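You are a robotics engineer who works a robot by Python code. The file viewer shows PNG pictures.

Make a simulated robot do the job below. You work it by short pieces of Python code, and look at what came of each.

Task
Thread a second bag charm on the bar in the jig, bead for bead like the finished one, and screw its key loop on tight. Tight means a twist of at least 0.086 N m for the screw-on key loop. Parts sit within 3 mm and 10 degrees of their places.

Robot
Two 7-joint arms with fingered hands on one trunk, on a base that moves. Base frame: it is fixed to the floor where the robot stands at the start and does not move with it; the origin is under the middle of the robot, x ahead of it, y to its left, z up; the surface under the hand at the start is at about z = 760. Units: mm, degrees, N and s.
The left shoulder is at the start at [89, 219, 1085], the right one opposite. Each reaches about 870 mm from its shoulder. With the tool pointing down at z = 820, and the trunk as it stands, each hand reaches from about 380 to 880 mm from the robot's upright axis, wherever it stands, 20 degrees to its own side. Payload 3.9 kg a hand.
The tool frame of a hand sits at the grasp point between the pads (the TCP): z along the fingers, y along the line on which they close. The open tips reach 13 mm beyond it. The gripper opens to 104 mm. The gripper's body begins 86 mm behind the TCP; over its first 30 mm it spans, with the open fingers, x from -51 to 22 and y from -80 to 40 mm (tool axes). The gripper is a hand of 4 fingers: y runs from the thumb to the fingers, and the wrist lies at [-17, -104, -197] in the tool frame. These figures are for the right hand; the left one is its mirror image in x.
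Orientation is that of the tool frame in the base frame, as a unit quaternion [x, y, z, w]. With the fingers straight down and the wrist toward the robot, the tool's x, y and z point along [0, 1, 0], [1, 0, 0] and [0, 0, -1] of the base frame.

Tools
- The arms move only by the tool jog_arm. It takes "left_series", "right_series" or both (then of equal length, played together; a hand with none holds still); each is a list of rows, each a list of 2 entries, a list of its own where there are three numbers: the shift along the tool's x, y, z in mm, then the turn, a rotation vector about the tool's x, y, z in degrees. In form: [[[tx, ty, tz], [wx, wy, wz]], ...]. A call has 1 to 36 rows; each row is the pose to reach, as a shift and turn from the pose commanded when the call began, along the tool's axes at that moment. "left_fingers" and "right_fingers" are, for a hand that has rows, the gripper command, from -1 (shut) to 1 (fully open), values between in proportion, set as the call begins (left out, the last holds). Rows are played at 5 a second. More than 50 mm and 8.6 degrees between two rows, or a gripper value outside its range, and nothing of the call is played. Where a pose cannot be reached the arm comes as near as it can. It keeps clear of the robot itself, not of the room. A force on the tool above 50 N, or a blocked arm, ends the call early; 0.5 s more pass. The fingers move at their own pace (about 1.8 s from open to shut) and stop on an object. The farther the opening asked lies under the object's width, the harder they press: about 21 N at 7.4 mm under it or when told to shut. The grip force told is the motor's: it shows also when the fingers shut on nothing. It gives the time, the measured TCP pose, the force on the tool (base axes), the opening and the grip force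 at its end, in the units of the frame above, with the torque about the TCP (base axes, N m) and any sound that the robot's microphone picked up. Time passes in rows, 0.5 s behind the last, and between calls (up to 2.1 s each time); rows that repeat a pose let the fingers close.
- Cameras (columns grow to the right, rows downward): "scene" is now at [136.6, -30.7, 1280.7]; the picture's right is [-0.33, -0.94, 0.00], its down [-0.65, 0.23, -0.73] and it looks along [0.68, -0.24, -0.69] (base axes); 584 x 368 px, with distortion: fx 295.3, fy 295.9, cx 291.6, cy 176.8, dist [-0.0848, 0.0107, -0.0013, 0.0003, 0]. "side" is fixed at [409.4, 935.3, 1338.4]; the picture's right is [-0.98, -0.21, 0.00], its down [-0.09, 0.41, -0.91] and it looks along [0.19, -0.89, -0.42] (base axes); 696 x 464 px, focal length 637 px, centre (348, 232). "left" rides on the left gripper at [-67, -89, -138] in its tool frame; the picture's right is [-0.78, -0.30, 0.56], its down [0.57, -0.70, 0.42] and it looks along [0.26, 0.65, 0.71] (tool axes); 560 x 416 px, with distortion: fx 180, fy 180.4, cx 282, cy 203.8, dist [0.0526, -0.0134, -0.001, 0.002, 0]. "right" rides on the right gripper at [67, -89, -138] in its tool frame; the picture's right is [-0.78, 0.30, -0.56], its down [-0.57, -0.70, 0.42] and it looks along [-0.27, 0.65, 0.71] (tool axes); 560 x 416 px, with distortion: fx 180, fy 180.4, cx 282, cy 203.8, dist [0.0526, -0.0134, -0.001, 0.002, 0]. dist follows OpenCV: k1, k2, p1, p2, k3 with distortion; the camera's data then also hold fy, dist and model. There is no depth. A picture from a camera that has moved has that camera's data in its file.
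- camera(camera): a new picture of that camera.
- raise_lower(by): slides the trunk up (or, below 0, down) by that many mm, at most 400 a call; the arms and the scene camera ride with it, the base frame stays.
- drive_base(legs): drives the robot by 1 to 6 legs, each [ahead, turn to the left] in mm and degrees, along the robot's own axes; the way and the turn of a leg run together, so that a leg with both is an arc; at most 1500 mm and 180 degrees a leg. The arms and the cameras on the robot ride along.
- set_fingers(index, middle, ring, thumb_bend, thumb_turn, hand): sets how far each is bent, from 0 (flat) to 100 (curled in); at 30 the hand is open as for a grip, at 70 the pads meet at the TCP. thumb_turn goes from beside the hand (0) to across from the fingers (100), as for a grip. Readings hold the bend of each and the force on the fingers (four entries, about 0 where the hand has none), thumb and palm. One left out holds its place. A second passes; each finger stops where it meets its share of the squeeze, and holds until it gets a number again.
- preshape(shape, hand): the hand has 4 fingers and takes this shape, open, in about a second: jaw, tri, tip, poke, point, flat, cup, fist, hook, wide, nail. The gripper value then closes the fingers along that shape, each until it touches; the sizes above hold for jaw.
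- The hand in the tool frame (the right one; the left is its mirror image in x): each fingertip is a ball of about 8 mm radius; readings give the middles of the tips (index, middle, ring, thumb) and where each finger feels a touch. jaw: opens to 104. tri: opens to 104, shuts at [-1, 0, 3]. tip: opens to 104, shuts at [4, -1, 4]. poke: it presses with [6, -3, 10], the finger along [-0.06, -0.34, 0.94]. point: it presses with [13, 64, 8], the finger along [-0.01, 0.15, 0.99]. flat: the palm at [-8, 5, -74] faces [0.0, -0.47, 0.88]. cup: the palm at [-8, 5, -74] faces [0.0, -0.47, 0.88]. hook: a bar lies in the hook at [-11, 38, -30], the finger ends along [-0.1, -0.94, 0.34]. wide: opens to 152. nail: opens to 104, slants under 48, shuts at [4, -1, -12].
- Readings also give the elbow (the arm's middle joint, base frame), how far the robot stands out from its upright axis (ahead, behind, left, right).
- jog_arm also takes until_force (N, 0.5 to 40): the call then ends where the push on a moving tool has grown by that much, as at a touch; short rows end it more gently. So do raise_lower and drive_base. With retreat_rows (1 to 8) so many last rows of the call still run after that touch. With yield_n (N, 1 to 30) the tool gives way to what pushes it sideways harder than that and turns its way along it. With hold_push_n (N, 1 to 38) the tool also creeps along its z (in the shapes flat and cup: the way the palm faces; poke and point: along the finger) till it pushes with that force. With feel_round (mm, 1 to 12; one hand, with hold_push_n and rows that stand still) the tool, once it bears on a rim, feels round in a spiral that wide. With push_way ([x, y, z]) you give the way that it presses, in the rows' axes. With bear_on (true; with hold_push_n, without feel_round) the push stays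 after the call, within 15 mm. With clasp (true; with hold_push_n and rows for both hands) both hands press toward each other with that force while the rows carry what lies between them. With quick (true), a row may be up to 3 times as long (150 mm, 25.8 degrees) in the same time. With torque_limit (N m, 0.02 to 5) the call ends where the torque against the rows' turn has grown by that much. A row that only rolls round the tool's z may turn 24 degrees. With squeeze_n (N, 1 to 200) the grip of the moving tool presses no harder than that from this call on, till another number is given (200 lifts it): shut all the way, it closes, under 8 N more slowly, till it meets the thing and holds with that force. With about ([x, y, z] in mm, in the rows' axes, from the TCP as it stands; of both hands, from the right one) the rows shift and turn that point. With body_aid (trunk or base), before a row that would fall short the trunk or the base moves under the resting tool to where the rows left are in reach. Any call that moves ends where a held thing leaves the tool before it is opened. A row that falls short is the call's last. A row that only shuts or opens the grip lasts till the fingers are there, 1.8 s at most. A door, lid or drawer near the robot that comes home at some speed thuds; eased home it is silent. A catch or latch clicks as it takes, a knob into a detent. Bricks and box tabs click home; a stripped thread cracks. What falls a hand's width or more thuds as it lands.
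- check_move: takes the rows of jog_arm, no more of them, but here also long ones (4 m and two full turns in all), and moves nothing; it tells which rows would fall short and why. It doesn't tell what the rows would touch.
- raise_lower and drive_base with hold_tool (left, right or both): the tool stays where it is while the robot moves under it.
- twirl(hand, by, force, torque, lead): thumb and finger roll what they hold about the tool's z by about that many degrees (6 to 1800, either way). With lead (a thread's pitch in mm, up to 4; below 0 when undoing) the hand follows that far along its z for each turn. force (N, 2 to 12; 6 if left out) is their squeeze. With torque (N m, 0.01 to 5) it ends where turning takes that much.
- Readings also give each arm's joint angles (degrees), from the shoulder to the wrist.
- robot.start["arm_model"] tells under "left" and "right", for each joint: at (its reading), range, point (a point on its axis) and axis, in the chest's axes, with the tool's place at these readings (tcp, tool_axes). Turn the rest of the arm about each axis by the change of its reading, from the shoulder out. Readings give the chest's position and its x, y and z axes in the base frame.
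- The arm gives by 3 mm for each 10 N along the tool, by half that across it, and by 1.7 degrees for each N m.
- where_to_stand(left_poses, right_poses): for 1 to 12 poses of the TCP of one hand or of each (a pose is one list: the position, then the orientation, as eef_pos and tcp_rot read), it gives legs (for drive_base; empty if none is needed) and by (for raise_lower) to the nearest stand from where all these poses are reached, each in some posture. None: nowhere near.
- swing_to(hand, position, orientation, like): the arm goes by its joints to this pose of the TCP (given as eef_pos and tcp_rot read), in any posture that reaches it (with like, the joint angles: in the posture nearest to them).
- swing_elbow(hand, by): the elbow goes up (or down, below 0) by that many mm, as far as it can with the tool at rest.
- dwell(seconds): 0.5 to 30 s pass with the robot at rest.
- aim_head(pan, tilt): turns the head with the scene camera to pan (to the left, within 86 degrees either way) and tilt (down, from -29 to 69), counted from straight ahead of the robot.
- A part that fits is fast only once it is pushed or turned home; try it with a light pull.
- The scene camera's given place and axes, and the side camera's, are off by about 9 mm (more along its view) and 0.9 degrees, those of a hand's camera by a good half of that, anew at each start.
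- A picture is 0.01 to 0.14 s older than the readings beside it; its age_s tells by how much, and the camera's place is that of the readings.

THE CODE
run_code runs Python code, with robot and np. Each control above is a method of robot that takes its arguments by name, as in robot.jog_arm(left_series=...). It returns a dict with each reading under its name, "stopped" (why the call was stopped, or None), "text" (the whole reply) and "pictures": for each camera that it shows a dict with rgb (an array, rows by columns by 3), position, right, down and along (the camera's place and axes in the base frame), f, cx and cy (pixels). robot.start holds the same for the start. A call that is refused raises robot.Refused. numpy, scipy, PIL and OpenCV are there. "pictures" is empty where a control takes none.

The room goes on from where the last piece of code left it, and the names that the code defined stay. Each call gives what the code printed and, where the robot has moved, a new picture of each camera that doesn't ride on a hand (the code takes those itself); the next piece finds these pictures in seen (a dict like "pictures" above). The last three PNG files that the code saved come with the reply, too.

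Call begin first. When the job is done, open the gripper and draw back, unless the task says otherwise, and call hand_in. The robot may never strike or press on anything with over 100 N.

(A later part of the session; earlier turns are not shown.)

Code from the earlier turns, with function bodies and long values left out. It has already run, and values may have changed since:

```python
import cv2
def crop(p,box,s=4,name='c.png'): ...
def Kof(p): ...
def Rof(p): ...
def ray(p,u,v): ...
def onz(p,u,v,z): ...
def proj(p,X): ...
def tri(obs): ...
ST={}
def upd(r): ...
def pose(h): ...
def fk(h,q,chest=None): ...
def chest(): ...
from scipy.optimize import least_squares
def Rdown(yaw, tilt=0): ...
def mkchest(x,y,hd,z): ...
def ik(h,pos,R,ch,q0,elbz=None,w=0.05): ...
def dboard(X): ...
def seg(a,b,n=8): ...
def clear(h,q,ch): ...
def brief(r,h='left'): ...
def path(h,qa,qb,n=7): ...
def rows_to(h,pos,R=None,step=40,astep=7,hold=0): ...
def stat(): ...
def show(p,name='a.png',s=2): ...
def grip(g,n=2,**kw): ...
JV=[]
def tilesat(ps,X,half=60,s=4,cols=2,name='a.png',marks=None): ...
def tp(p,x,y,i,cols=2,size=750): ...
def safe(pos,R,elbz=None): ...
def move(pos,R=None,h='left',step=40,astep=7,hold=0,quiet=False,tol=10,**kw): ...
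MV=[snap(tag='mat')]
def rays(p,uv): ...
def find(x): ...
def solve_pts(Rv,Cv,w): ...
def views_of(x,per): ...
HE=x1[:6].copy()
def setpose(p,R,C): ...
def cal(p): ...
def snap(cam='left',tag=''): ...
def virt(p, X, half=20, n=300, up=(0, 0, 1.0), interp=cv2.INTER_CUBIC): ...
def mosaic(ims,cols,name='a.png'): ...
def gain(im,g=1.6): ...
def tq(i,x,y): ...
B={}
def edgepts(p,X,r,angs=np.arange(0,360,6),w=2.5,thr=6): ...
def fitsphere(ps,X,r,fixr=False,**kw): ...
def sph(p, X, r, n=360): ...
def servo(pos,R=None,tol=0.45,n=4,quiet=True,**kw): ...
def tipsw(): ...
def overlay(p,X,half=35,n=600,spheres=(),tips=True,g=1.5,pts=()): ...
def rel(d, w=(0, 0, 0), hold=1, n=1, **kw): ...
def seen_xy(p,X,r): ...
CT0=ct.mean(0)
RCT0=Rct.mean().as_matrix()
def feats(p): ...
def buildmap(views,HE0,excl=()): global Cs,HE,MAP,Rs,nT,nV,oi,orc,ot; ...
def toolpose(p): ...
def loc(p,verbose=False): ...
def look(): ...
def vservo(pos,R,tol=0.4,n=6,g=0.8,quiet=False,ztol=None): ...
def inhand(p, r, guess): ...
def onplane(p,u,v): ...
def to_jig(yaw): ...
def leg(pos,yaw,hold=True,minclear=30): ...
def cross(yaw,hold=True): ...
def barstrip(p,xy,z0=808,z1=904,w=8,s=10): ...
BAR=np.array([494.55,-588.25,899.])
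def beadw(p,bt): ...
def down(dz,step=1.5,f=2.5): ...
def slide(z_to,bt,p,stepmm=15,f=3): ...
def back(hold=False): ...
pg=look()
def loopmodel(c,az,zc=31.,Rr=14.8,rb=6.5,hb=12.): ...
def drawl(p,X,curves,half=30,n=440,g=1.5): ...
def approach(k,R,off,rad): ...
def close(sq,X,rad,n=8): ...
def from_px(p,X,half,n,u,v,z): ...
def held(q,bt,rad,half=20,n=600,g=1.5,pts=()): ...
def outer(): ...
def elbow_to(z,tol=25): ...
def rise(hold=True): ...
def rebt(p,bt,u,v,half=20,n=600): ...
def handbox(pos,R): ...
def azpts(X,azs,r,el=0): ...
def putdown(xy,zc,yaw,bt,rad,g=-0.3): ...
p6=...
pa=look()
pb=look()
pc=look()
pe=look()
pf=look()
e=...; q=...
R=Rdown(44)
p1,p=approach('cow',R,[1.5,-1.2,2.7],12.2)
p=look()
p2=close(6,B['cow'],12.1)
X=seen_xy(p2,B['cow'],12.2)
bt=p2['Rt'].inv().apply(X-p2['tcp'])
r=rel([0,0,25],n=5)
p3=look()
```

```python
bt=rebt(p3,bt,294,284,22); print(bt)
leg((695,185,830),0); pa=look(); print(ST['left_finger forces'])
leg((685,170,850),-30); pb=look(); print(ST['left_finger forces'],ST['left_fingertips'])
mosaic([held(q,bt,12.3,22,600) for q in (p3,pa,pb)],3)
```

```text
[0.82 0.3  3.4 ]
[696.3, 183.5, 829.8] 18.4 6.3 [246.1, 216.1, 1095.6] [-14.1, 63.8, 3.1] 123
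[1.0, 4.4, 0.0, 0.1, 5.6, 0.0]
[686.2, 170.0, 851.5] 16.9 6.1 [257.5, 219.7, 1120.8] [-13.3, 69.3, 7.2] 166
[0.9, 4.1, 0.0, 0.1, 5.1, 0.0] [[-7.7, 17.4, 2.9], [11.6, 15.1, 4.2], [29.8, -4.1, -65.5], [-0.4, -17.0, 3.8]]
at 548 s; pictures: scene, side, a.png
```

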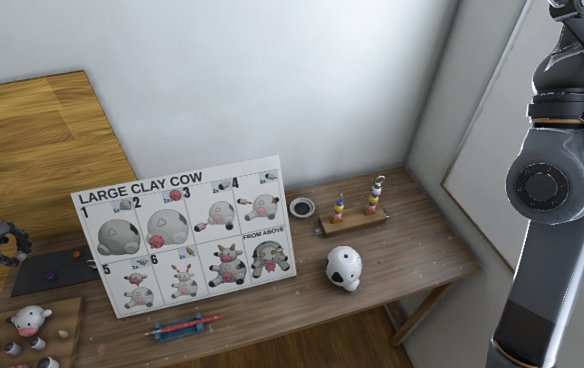

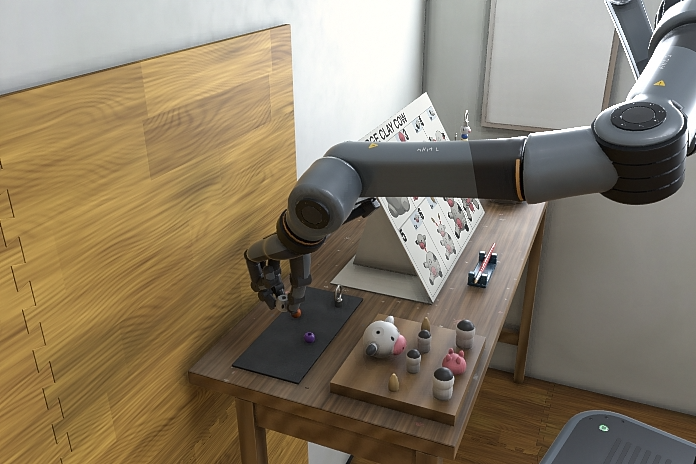

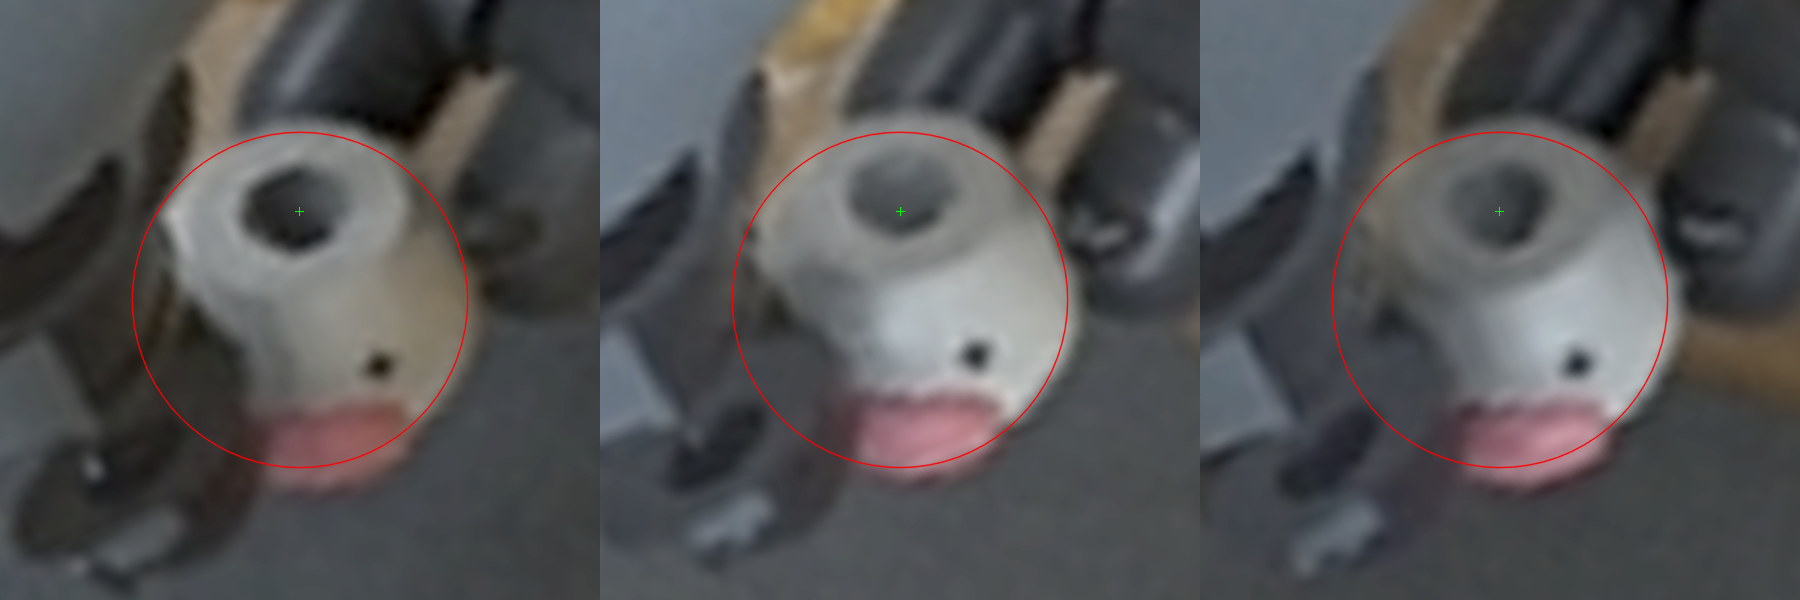

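```python
rise(); print(outer(),ST['left_finger forces']); cross(-52); stat(); R=Rdown(-52)
p=vservo(np.r_[BAR[:2],930]-R.apply(bt),R,tol=1.0); print(ST['left_fingertips'],ST['left_finger forces'],inhand(p,12.3,bt))
mosaic([held(q,bt,12.3,22,600,g=g_) for q,g_ in ((pb,1.5),(p,1.15))],2)
mosaic([gain(sph(p,beadw(p,bt),12.1,720),1.2)],1,'b.png')
```

```text
[656.4, 149.9, 927.7] 16.7 5.8 [229.2, 247.1, 1164.6] [-28.8, 75.1, 22.3] 153
[651.8, 148.5, 1093.6] 16.7 5.7 [227.9, 249.9, 1203.2] [-33.6, 79.8, 47.2] 171
 elbow [277.3, 201.9, 1091.0] None 136
136.13969702598644 [0.2, 2.7, 0.1, 0.0, 2.8, 0.0]
[641.0, -50.4, 1101.4] 18.4 2.5 [320.1, 174.5, 1092.6] [8.1, 60.5, 17.7] 104
[591.6, -250.3, 1099.0] 16.9 4.2 [399.5, 86.4, 1099.7] [34.5, 53.9, -18.7] 96
[515.9, -478.6, 1093.4] 16.9 3.9 [436.0, -105.1, 1123.9] [61.6, 25.7, -46.4] 88
[495.3, -588.3, 1070.3] 16.9 4.1 [423.5, -167.4, 1145.5] [69.4, 15.1, -51.7] 96
 elbow [442.7, -150.2, 1200.5] None 177
[493.6, -584.7, 976.5] 16.6 4.4 [438.0, -142.3, 1156.8] [71.9, 22.5, -71.1] 64
q [71.9, 22.5, -71.1, 88.0, 44.3, -66.4, 57.2] elb [438.0, -142.3, 1156.8] chest z 1221.4 {'upper': 150, 'fore': 126, 'wrist': 103, 'cam': 187, 'hand': 64}
vservo 2 nin 70 err [ 0.73  0.96 -0.12] [-0.06 -0.3   0.11] F [-1.3, 0.4, 1.2] ff [0.7, 2.9, 0.0, 0.1, 3.5, 0.1]
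[[-7.7, 15.8, 2.7], [11.6, 15.1, 4.2], [29.6, -5.0, -61.1], [-1.1, -17.1, 2.8]] [0.7, 2.9, 0.0, 0.1, 3.5, 0.1] [1.03 1.47 3.4 ]
at 565 s; pictures: scene, side, a.png, b.png
```

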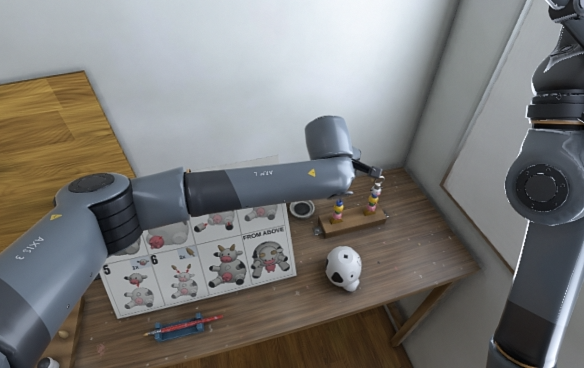

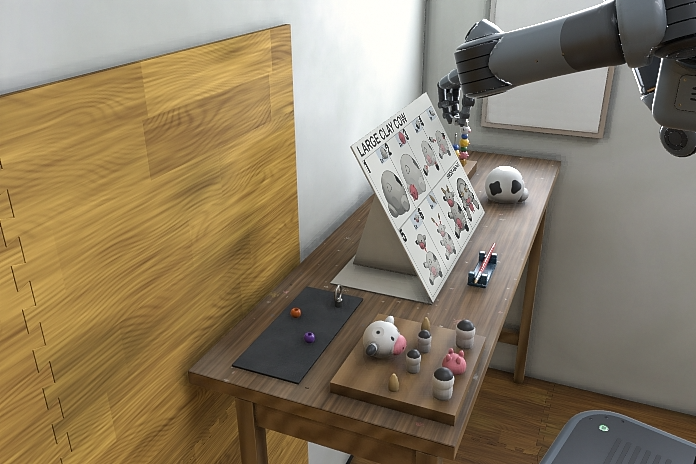

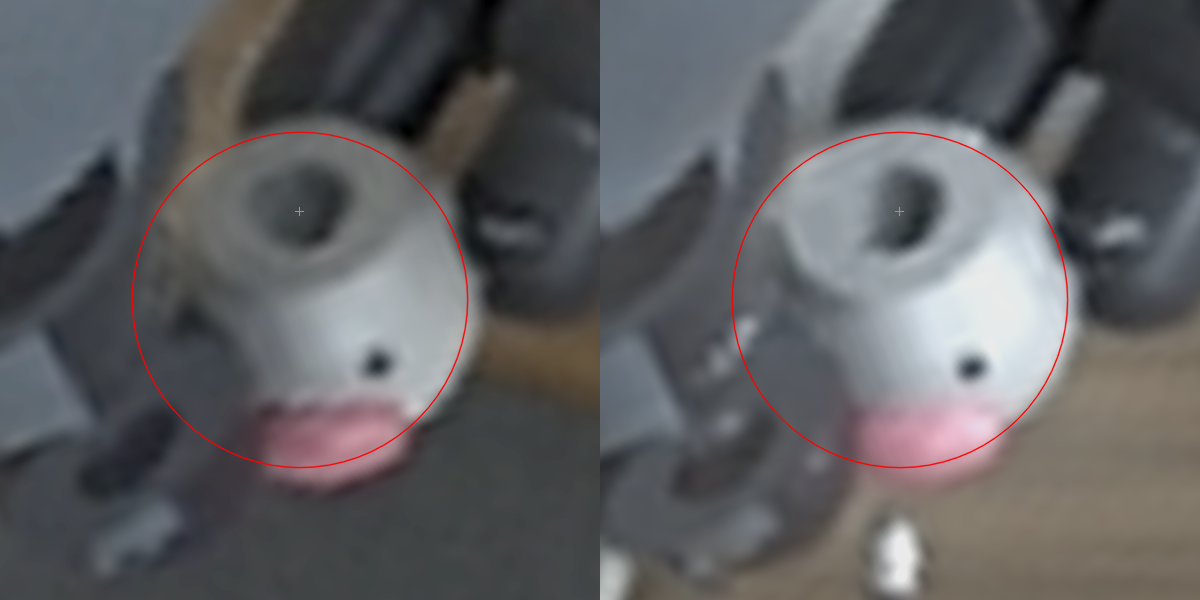

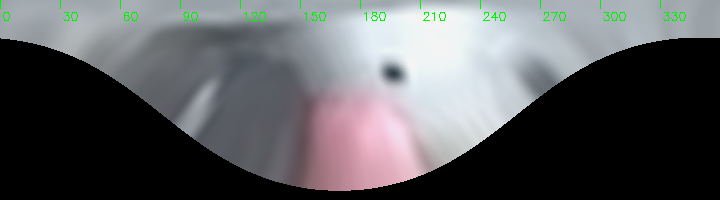

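```python
bt=rebt(p,bt,303,297,22); print(bt)
p=vservo(np.r_[BAR[:2],912.5]-R.apply(bt),R,tol=0.4,ztol=1.0)
p5,st=down(12,f=2); p6=p5
if not st:
    e=(BAR[:2]-beadw(p5,bt)[:2])*0.7; rel([e[0],e[1],0]); p6,st=down(12,f=2)
mosaic([held(q,bt,12.1,30,440,g=1.2,pts=[BAR]) for q in (p,p5,p6)],3)
```

```text
[0.78 0.64 3.4 ]
vservo 1 nin 66 err [-0.1  -0.37 -0.08] [-0.04 -0.24  0.08] F [0.2, -0.4, 0.9] ff [1.2, 3.0, 0.1, 0.0, 4.0, 0.1]
free bead [ 494.87 -586.77  901.09] F [0.47, 0.21, 0.09] ff [1.3, 2.3, 0.0, 0.1, 3.5, 0.1] 69
free bead [ 495.48 -588.39  888.65] F [-0.06, 0.2, -0.05] ff [1.2, 2.8, 0.0, 0.1, 4.3, 0.1] 69
at 572 s; pictures: scene, side, a.png
```

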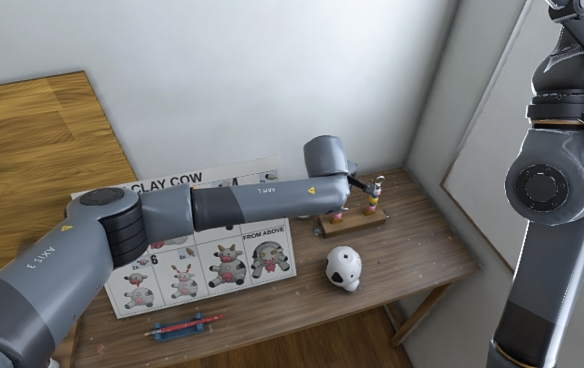

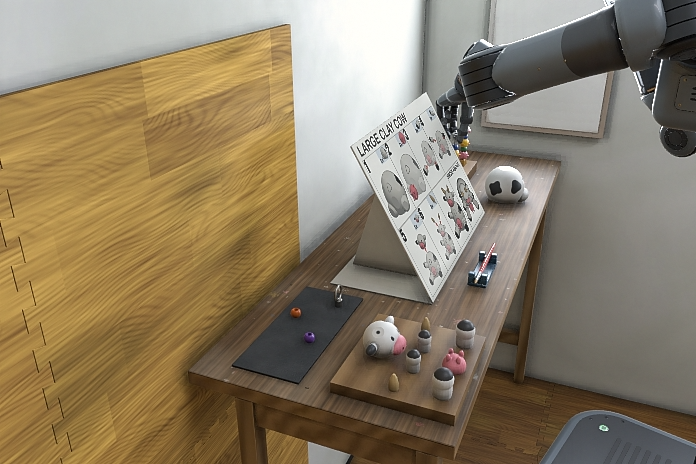

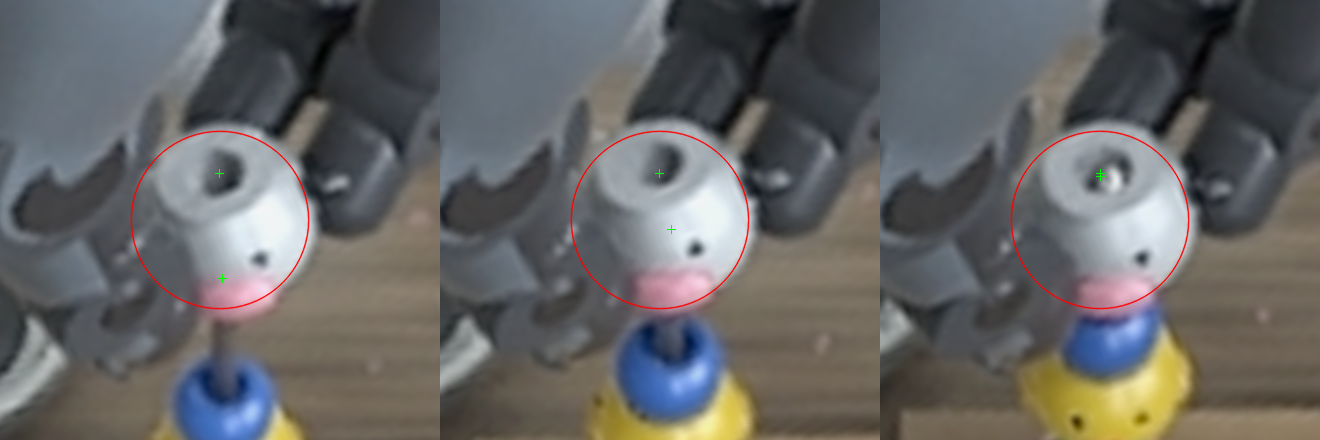

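```python
p,ps=slide(882.6,bt,p6,stepmm=8,f=1.5)
r=grip(-0.2,4); brief(r); pa=look()
r=rel([0,0,35],n=7,until_force=4); brief(r); pb=look()
r=move([465,-600,945],Rdown(-40,15),hold=2); pc=look()
r=move([440,-615,945],Rdown(-35,25),hold=2); pd_=look(); stat()
x,m=fitsphere([pa,pb,pc,pd_],np.r_[BAR[:2],882],12.2,fixr=True,angs=np.r_[-60:61:5,120:241:5]); print(x,m)
mosaic([overlay(q,np.r_[BAR[:2],865],50,440,tips=False,g=1.2,pts=[BAR]) for q in (pa,pb,pc,pd_)]+[overlay(q,[477.1,-686.3,865],50,440,tips=False,g=1.2) for q in (pa,pb,pc,pd_)],4)
mosaic([gain(sph(q,np.r_[BAR[:2],z],12.1,720),1.2) for z in (882.2,849,816.2) for q in (pa,pb)],2,'b.png')
```

```text
free bead [ 493.89 -587.88  883.41] F [0.07, 0.4, 0.36] ff [1.3, 3.0, 0.1, 0.1, 4.3, 0.0] 53 clr 61 1118.1
t 575.3 stop None | pos [492.1, -587.4, 886.9] F [-0.6, -0.2, 0.3] T [0.0, -0.03, -0.05] open 40.5 grip 0.0
t 577.1 stop None | pos [493.1, -587.9, 921.8] F [0.4, 0.0, 0.5] T [0.04, 0.01, 0.01] open 40.5 grip 0.0
t 578.3 stop None | pos [466.1, -600.5, 943.8] F [0.8, 0.6, 0.3] T [0.0, -0.01, 0.04] open 40.7 grip 0.1
t 579.4 stop None | pos [439.9, -613.9, 944.1] F [0.1, 0.5, 0.5] T [-0.02, 0.03, 0.02] open 40.7 grip 0.0
q [63.4, 12.1, -83.6, 88.4, -0.3, -76.7, 94.2] elb [397.0, -166.0, 1095.2] chest z 1220.4 {'upper': 145, 'fore': 141, 'wrist': 157, 'cam': 249, 'hand': 122}
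[ 494.9  -588.29  880.65   12.2 ] 0.41749900566568776
at 579 s; pictures: scene, side, a.png, b.png
```

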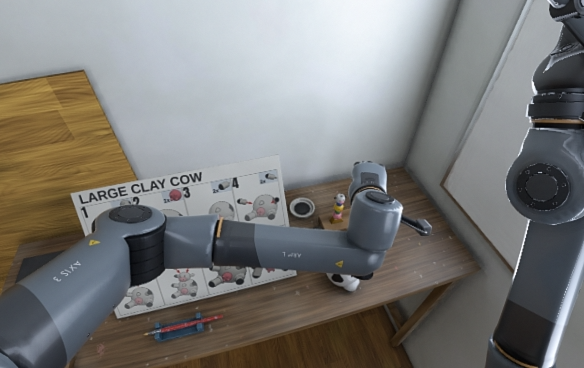

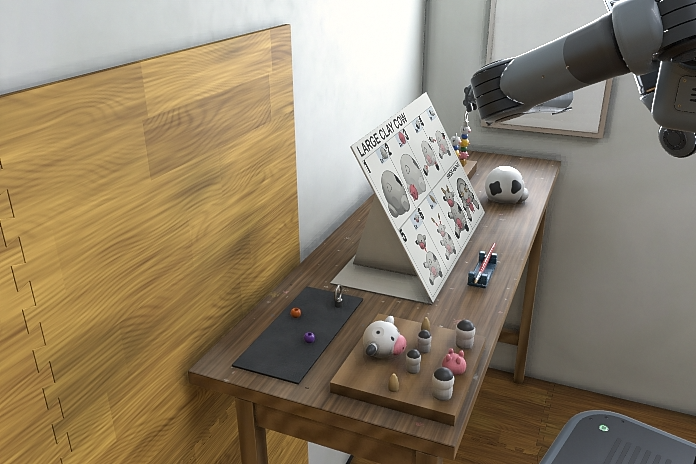

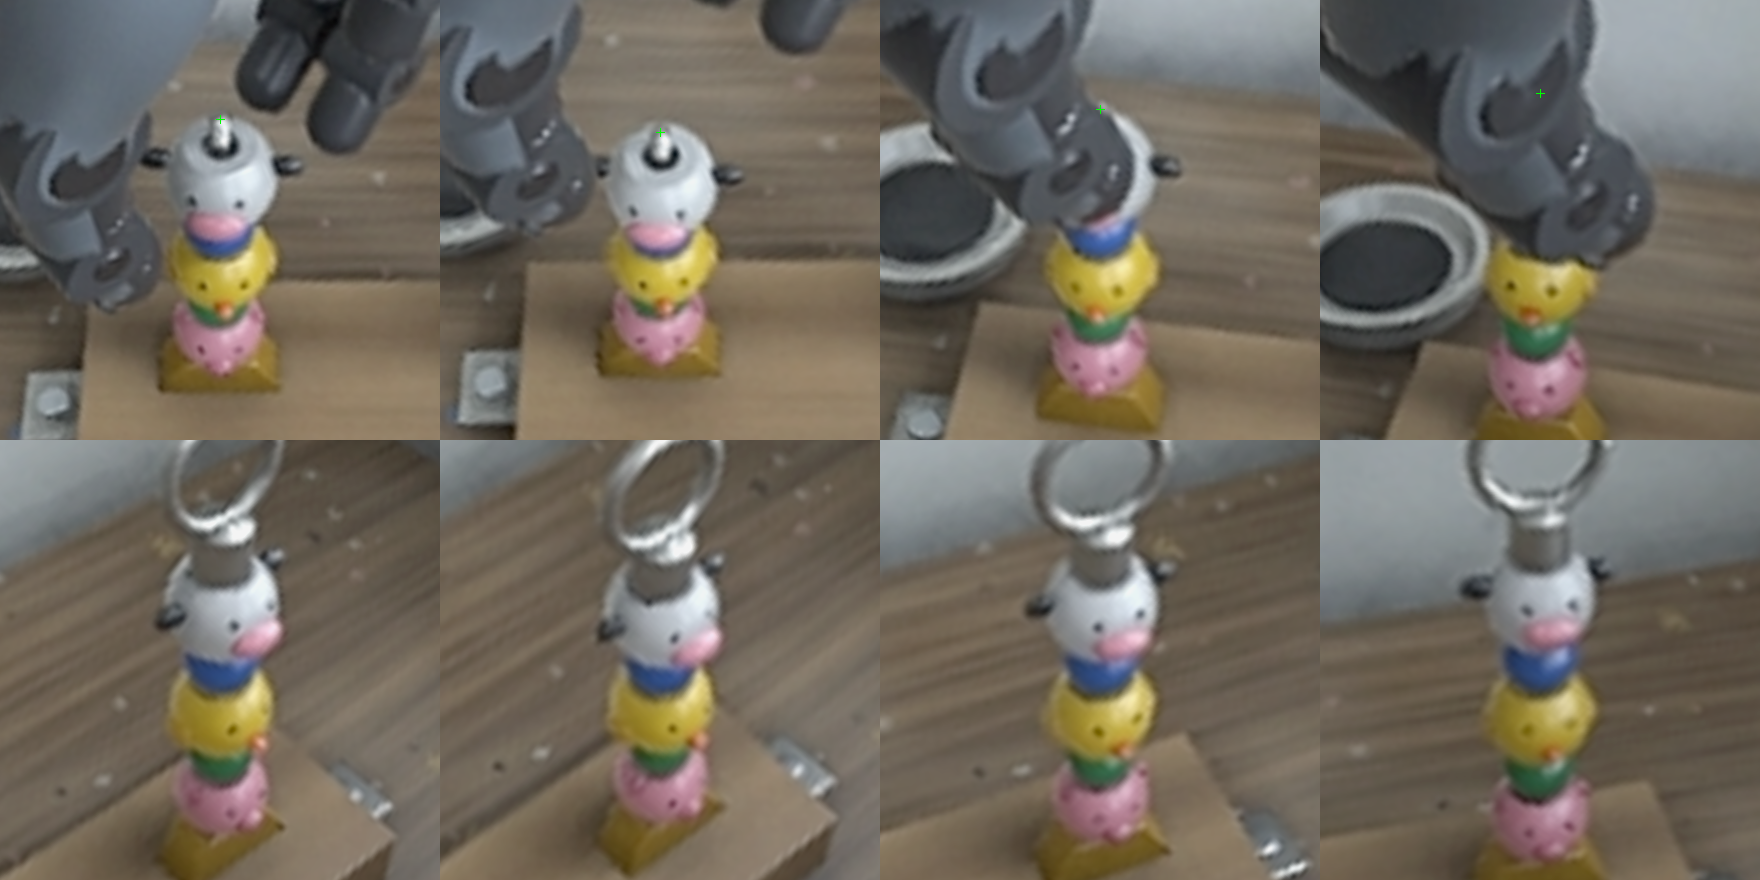

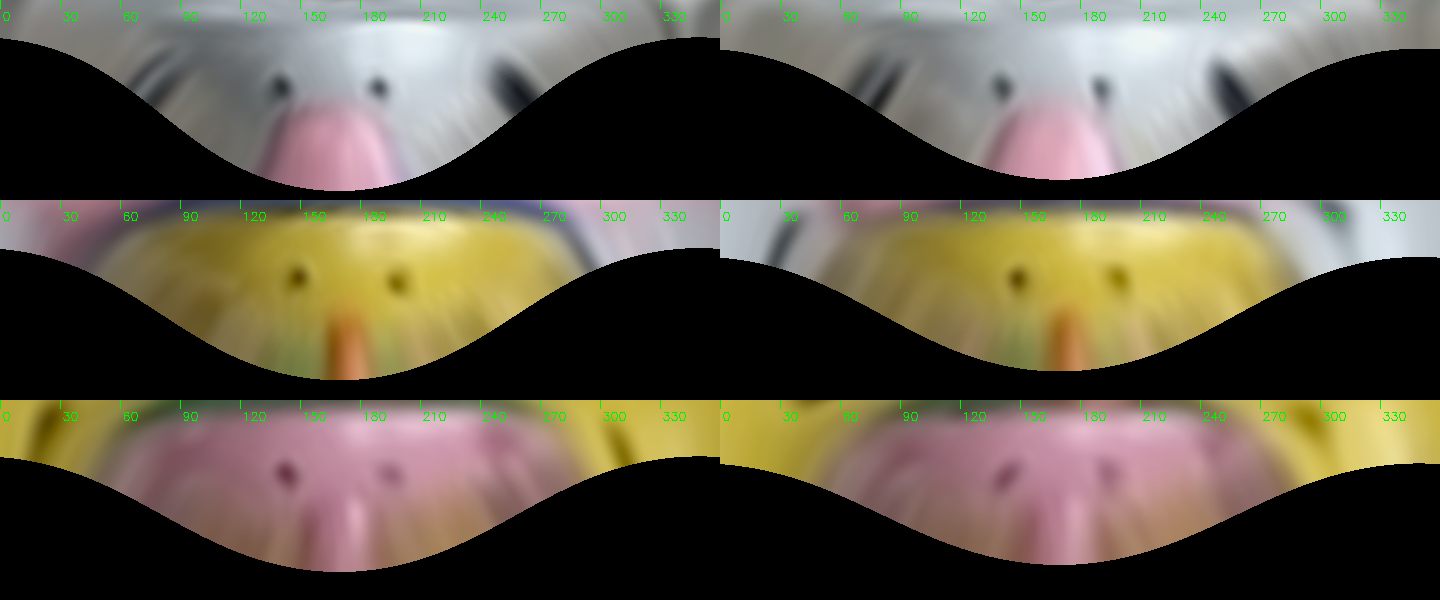

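```python
r=move([470,-600,985],Rdown(-35,0),astep=5); back(); print(outer())
CAMT=CT0+RCT0@HE[:3]; print(CAMT)
for yaw in (-20,-25,-30,-35):
    R=Rdown(yaw); pos=np.array([638,28.4,777.5]); print(yaw,dboard(pos+R.apply(CAMT)),safe(pos,R,1050)[2])
r=grip(-0.45,3); print(r['left_opening'],r['left_fingertips'])
leg((645,70,880),-35,False); pa=look()
leg((640,32,850),-35,False); pb=look(); stat(); print(outer())
def loopmodel(c,az,zc=26.,Rr=13.,rb=6.5,hb=12.,Rm=None):
    t=np.radians(np.arange(0,360,10)); d=np.array([np.cos(np.radians(az)),np.sin(np.radians(az)),0]); c=np.array(c,float)
    ring=np.array([0,0,zc])+Rr*(np.cos(t)[:,None]*d+np.sin(t)[:,None]*np.array([0,0,1.]))
    circ=np.c_[np.cos(t),np.sin(t),0*t]*rb; out=[ring,circ,circ+[0,0,hb]]
    return [c+(o if Rm is None else Rm.apply(o)) for o in out]
Lc=np.array([638.2,28.3,765.1])
mosaic([drawl(q,Lc+[0,0,20],loopmodel(Lc,-99),25) for q in [MV[i] for i in (2,3,5,6)]+[pg,pe,pa,pb]],4)
```

```text
t 580.7 stop None | pos [469.0, -601.6, 984.6] F [-0.2, 0.4, -0.2] T [0.02, 0.01, 0.04] open 40.7 grip 0.0
[493.5, -588.1, 1072.4] 40.7 0.2 [425.9, -173.5, 1174.8] [75.7, 16.4, -60.0] 118
[520.8, -478.8, 1093.4] 40.7 0.1 [454.9, -84.9, 1166.0] [67.7, 33.0, -53.5] 89
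[588.1, -250.7, 1101.6] 40.7 0.1 [404.4, 123.9, 1166.2] [40.1, 68.8, -26.6] 99
 elbow [402.1, 73.4, 1089.0] None 196
[638.3, -45.7, 1102.2] 40.7 0.1 [318.5, 164.5, 1078.0] [9.2, 56.6, 19.0] 105
[651.7, 148.0, 1101.7] 40.7 0.1 [286.3, 191.9, 1082.0] [-0.3, 58.2, 42.2] 174
[659.6, 149.3, 928.2] 40.7 0.0 [246.6, 164.2, 1029.3] [-6.2, 45.3, 33.9] 152
123.51687047347411
[ -78.88  -89.4  -145.8 ]
-20 [41.36] {'upper': np.float64(361.15030332822124), 'fore': np.float64(67.39066948832004), 'wrist': np.float64(37.66413897476305), 'cam': np.float64(9.55875267640635), 'hand': np.float64(57.14634164961948)}
-25 [47.88] {'upper': np.float64(359.76339961911907), 'fore': np.float64(73.35523172994223), 'wrist': np.float64(41.161088732668034), 'cam': np.float64(17.15923012627362), 'hand': np.float64(63.5158336381379)}
-30 [55.14] {'upper': np.float64(357.4993843219457), 'fore': np.float64(79.06944118414992), 'wrist': np.float64(44.52354507473417), 'cam': np.float64(25.05772757875544), 'hand': np.float64(69.89065569908867)}
-35 [62.81] {'upper': np.float64(354.37273183713637), 'fore': np.float64(84.50800266302983), 'wrist': np.float64(47.074186749807765), 'cam': np.float64(33.15719010083794), 'hand': np.float64(76.22703383427881)}
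28.4 [[-8.7, 22.5, 4.0], [11.1, 22.0, 3.7], [30.5, -6.8, -54.4], [0.3, -23.6, 2.8]]
[642.9, 69.6, 881.3] 28.9 0.0 [221.4, 145.5, 1002.8] [-8.5, 37.6, 24.7] 74
[641.8, 29.4, 850.6] 28.9 0.1 [219.8, 127.2, 986.2] [-7.8, 34.4, 18.5] 40
q [-7.8, 34.4, 18.5, 106.0, 47.9, -71.1, -18.2] elb [219.8, 127.2, 986.2] chest z 1221.7 {'upper': 303, 'fore': 103, 'wrist': 40, 'cam': 61, 'hand': 65}
131.12970744936646
at 597 s; pictures: scene, side, a.png
```

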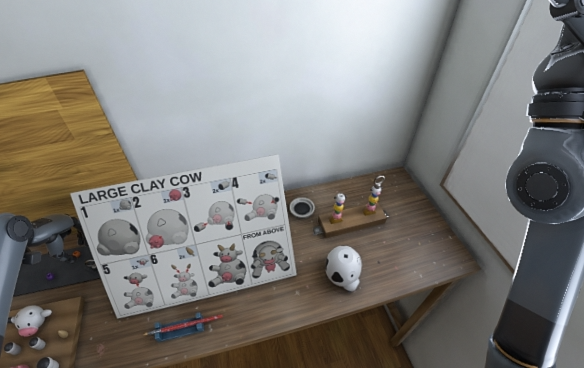

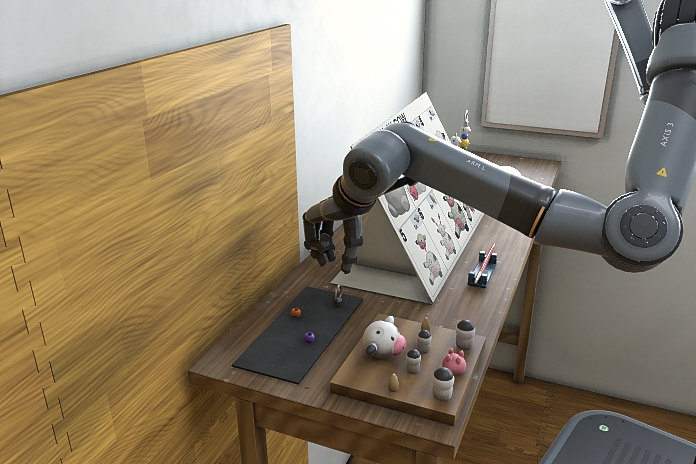

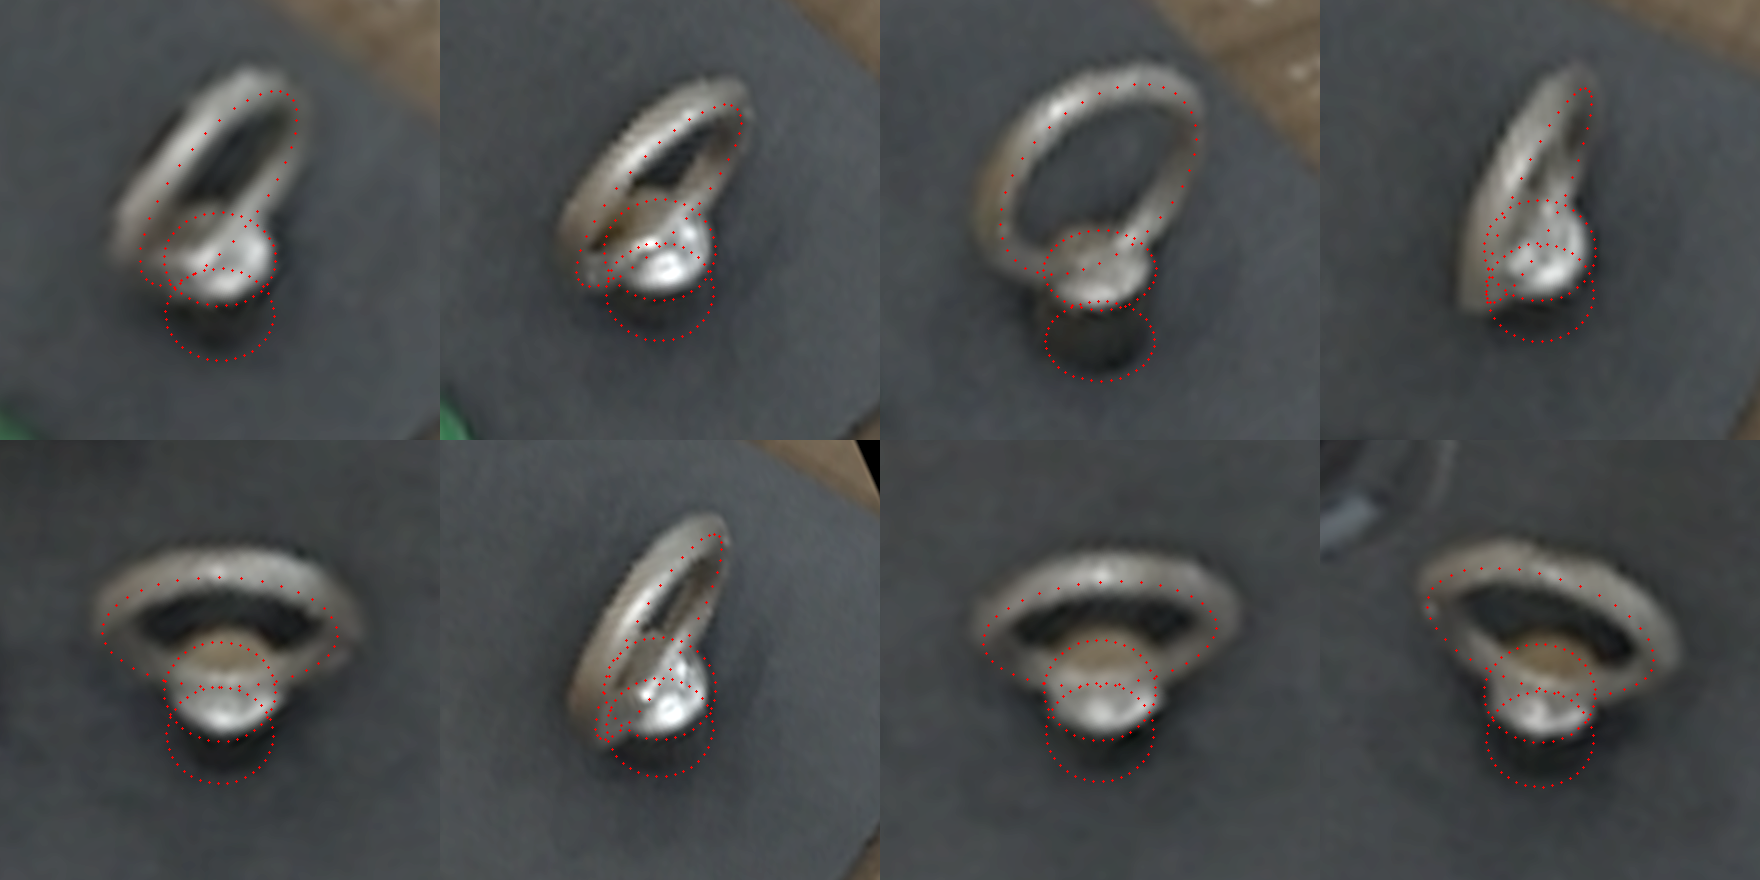

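```python
Lc=np.array([639.0,28.7,765.1]); R=Rdown(-30); off=np.array([1.5,-1.3,13.1])
tgt=Lc-R.apply(off)
p0=vservo(tgt+[0,0,45],R,tol=1.0); stat()
p1=vservo(tgt+[0,0,20],R,tol=0.8); stat()
p=vservo(tgt+[0,0,4],R,tol=0.6); stat()
def drawl2(p,c,az,Rm=None,half=30,n=600,g=1.5,tips=True,zc=26.5,extra=()):
    X=np.array(c)+[0,0,18]; im=overlay(p,X,half,n,tips=tips,g=g,pts=extra); vp=virt(p,X,half,n)
    for cv_ in loopmodel(c,az,zc=zc,Rm=Rm):
        for u,v in proj(vp,cv_): cv2.circle(im,(int(round(u)),int(round(v))),1,(255,255,0),-1)
    return im
mosaic([drawl2(q,Lc,-99) for q in (p0,p1,p)],3)
```

```text
vservo 2 nin 32 err [-0.17 -0.48  0.07] [-0.08 -0.15 -0.08] F [-0.1, 0.4, -0.5] ff [0.1, 0.0, 0.0, 0.0, 0.0, 0.1]
q [-8.3, 30.4, 16.9, 104.7, 41.6, -67.6, -14.9] elb [210.5, 114.3, 975.7] chest z 1222.0 {'upper': 300, 'fore': 89, 'wrist': 36, 'cam': 42, 'hand': 69}
vservo 2 nin 14 err [-0.14  0.41 -0.58] [ 0.04 -0.23 -0.1 ] F [1.0, 0.2, -0.5] ff [0.0, 0.0, 0.0, 0.0, 0.0, 0.0]
q [-8.3, 29.3, 15.6, 101.7, 40.9, -64.4, -16.3] elb [205.6, 109.1, 971.7] chest z 1222.0 {'upper': 298, 'fore': 82, 'wrist': 39, 'cam': 31, 'hand': 70}
vservo 5 nin 15 err [ 0.19  0.46 -0.46] [-0.06 -0.06 -0.14] F [-0.4, -1.9, -1.5] ff [0.1, 0.0, 0.0, 0.1, 0.1, 0.0]
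q [-8.3, 28.7, 14.8, 99.6, 40.6, -62.4, -17.4] elb [206.7, 104.9, 970.5] chest z 1222.0 {'upper': 298, 'fore': 78, 'wrist': 42, 'cam': 25, 'hand': 69}
at 603 s; pictures: scene, side, a.png
```

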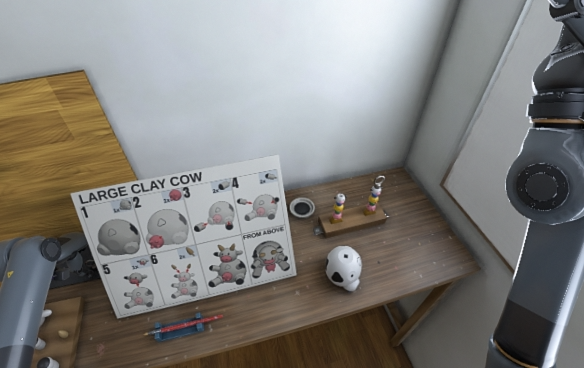

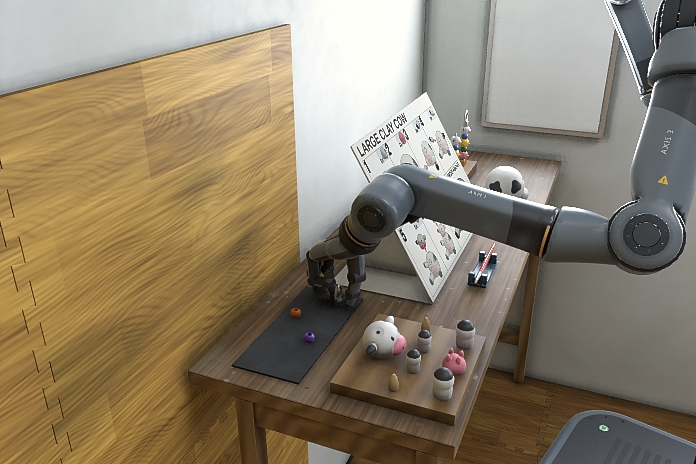

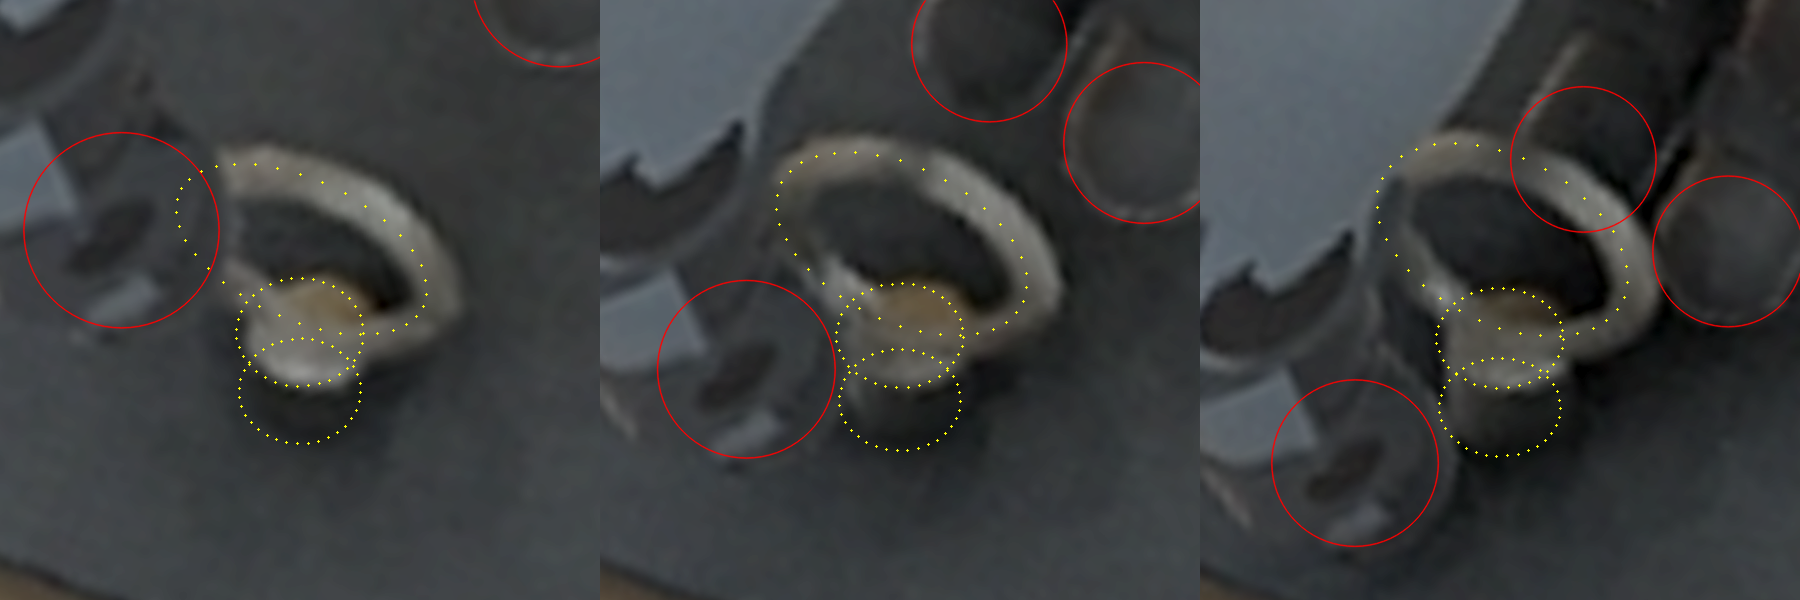

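```python
r=upd(robot.dwell(seconds=1)); print(r['left_mean force'])
Lc=np.array([639.1,27.9,765.1]); tgt=Lc-R.apply(off)
p=vservo(tgt,R,tol=0.4); r=upd(robot.dwell(seconds=0.6)); print(r['left_mean force'],r['left_finger forces'])
r=grip(-0.68,4); print(r['left_opening'],r['left_fingertips'],r['left_finger forces'],r['left_mean force'])
p1=look(); print(p1['Rt'].inv().apply(Lc-p1['tcp']))
mosaic([drawl2(q,Lc,-99) for q in (p,p1)],2)
```

```text
[0.37, -0.02, -0.08]
vservo 5 nin 17 err [-0.94 -1.98  0.15] [-0.08 -0.12  0.15] F [0.3, -0.4, -0.5] ff [0.1, 0.0, 0.1, 0.1, 0.1, 0.0]
[-0.16, 0.14, -0.19] [0.1, 0.0, 0.0, 0.0, 0.0, 0.1]
17.6 [[-8.5, 15.9, 4.2], [11.8, 15.9, 4.4], [30.5, -6.8, -54.4], [-0.2, -17.2, 3.6]] [0.0, 0.0, 0.0, 0.0, 0.0, 0.0] [0.06, -0.11, -0.08]
[-0.36 -1.09 13.09]
at 610 s; pictures: scene, side, a.png
```

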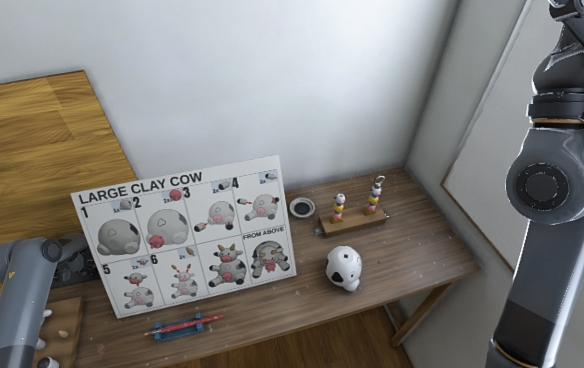

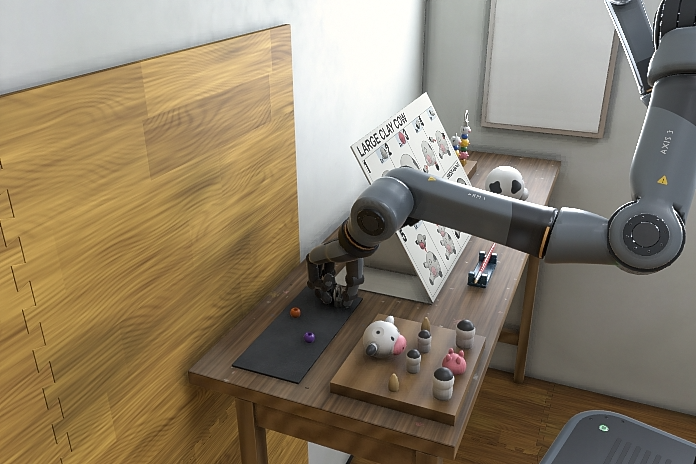

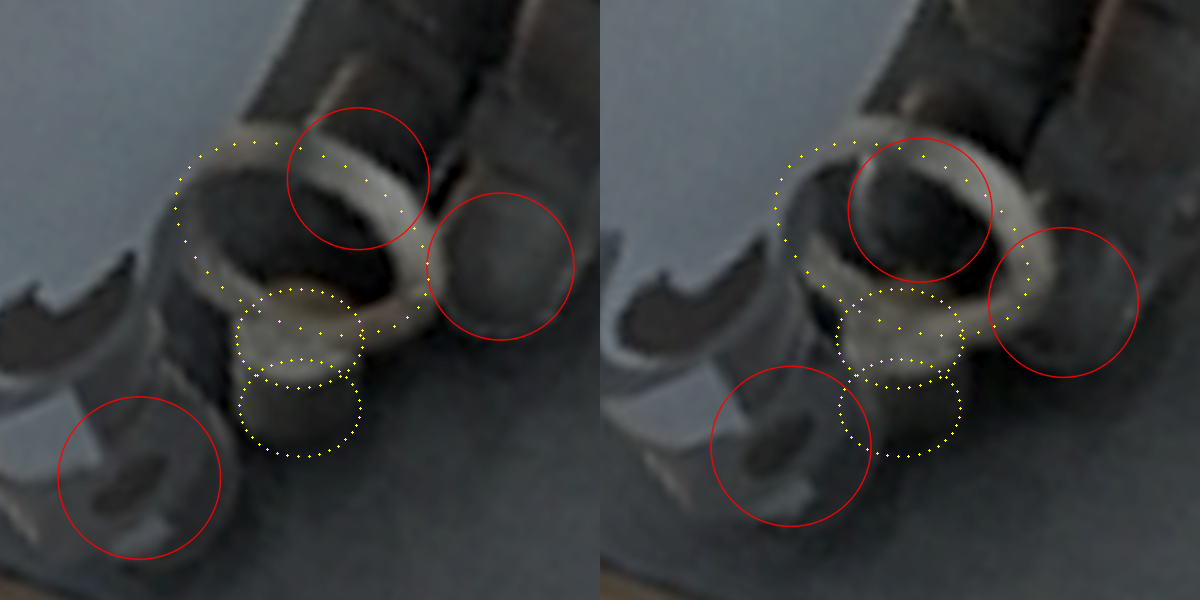

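```python
r=rel(R.apply([-1.3,0,0]),hold=2); p1=look()
r=grip(-1,8,squeeze_n=7); brief(r); print(r['left_fingertips'],r['left_finger forces'],r['left_touch'],r['left_mean force'])
p2=look()
lt=np.array([1.5,-0.8,13.1])
mosaic([drawl2(q,beadw(q,lt),-99,tips=False,g=1.9,half=26) for q in (p1,p2)],2)
```

```text
t 613.3 stop None | pos [638.9, 26.6, 777.8] F [0.5, -0.9, -0.3] T [0.0, 0.01, 0.01] open 4.9 grip 7.0
[[-7.0, 9.1, 4.9], [11.2, 9.4, 3.3], [29.6, -5.0, -65.0], [0.3, -12.0, 2.5]] [3.9, 3.3, 0.0, 0.0, 6.6, 0.0] [[-4.0, 4.6, 2.1], [7.4, 4.8, 2.8], None, [0.9, -4.8, 2.6]] [-0.08, -0.05, 0.18]
at 613 s; pictures: scene, side, a.png
```

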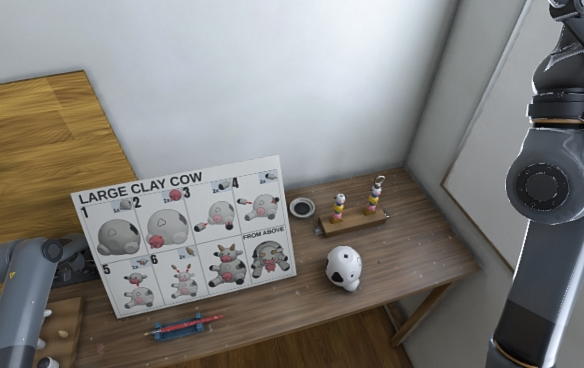

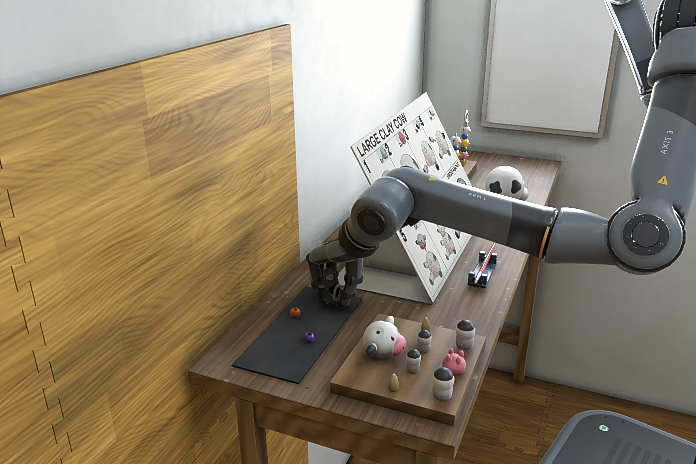

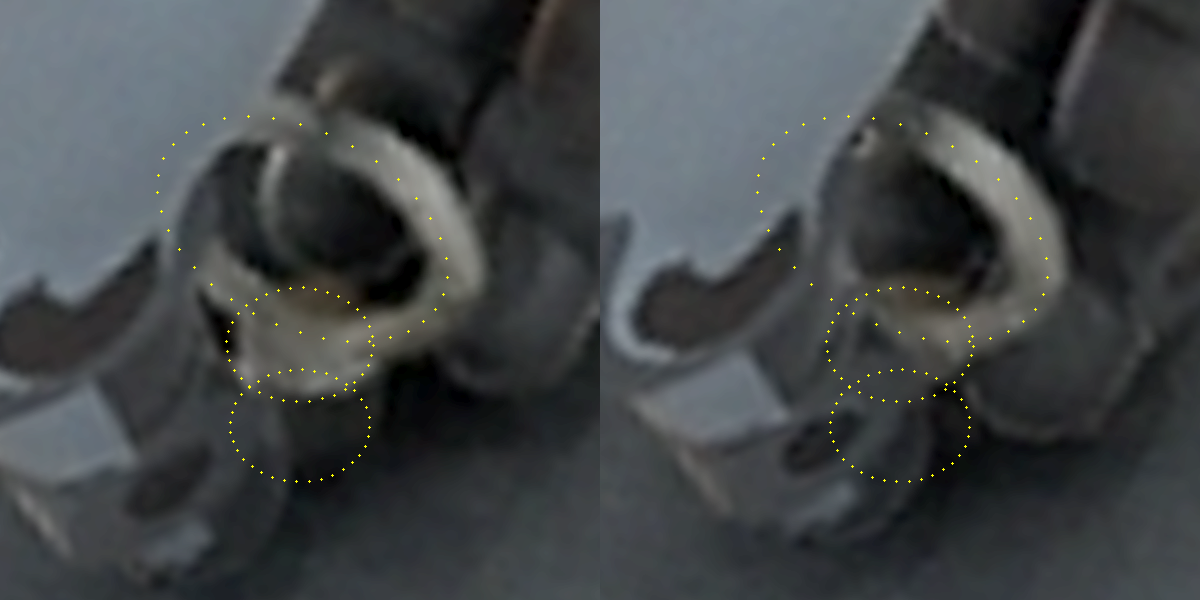

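```python
r=rel([0,0,30],n=6); brief(r); p3=look()
leg((670,110,860),-30); stat(); print(outer())
def touchmean(n=12):
    T=[];Fs=[]
    for i in range(n):
        r=upd(robot.dwell(seconds=0.5)); t=r['left_touch']
        if all(t[k] is not None for k in (0,1,3)): T.append([t[0],t[1],t[3]])
        Fs.append(r['left_finger forces'])
    T=np.array(T); print(len(T),'touch',T.mean(0).tolist(),'sd',T.std(0).mean(),'ff',np.mean(Fs,0)); return T.mean(0)
def circ(T):
    s=least_squares(lambda x:np.linalg.norm(T[:,:2]-x[:2],axis=1)-x[2],[1.5,0,6.5]); return s.x
T=touchmean(8); print(circ(T),ST['left_fingertips'])
p4=look(); lt=np.r_[circ(T)[:2],13.1]
mosaic([drawl2(q,beadw(q,lt),-99,tips=False,g=1.9,half=26) for q in (p2,p3,p4)],3)
sd=robot.camera(camera='side')['pictures']['side']; u,v=proj(sd,p4['tcp']); crop(sd,(int(u)-30,int(v)-30,int(u)+30,int(v)+30),10,'b.png')
```

```text
t 615.1 stop None | pos [639.3, 26.5, 808.2] F [0.1, -0.3, 0.0] T [-0.01, -0.01, 0.01] open 4.9 grip 7.1
[670.3, 110.0, 862.6] 3.2 7.5 [240.3, 141.2, 1006.6] [-5.6, 39.5, 25.2] 110
q [-5.6, 39.5, 25.2, 95.9, 53.7, -70.7, -22.8] elb [240.3, 141.2, 1006.6] chest z 1220.4 {'upper': 302, 'fore': 169, 'wrist': 121, 'cam': 110, 'hand': 132}
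121.52501721815601
8 touch [[-4.0625, 5.025, 1.9], [6.7250000000000005, 5.0375000000000005, 3.9375], [1.175, -5.15, 3.2249999999999996]] sd 0.3474696411732711 ff [3.59 3.56 0.03 0.03 6.3  0.03]
[1.34 1.37 6.52] [[-7.2, 8.9, 3.8], [11.1, 10.5, 3.6], [30.2, -3.4, -65.2], [0.0, -11.2, 3.2]]
at 620 s; pictures: scene, side, a.png, b.png
```

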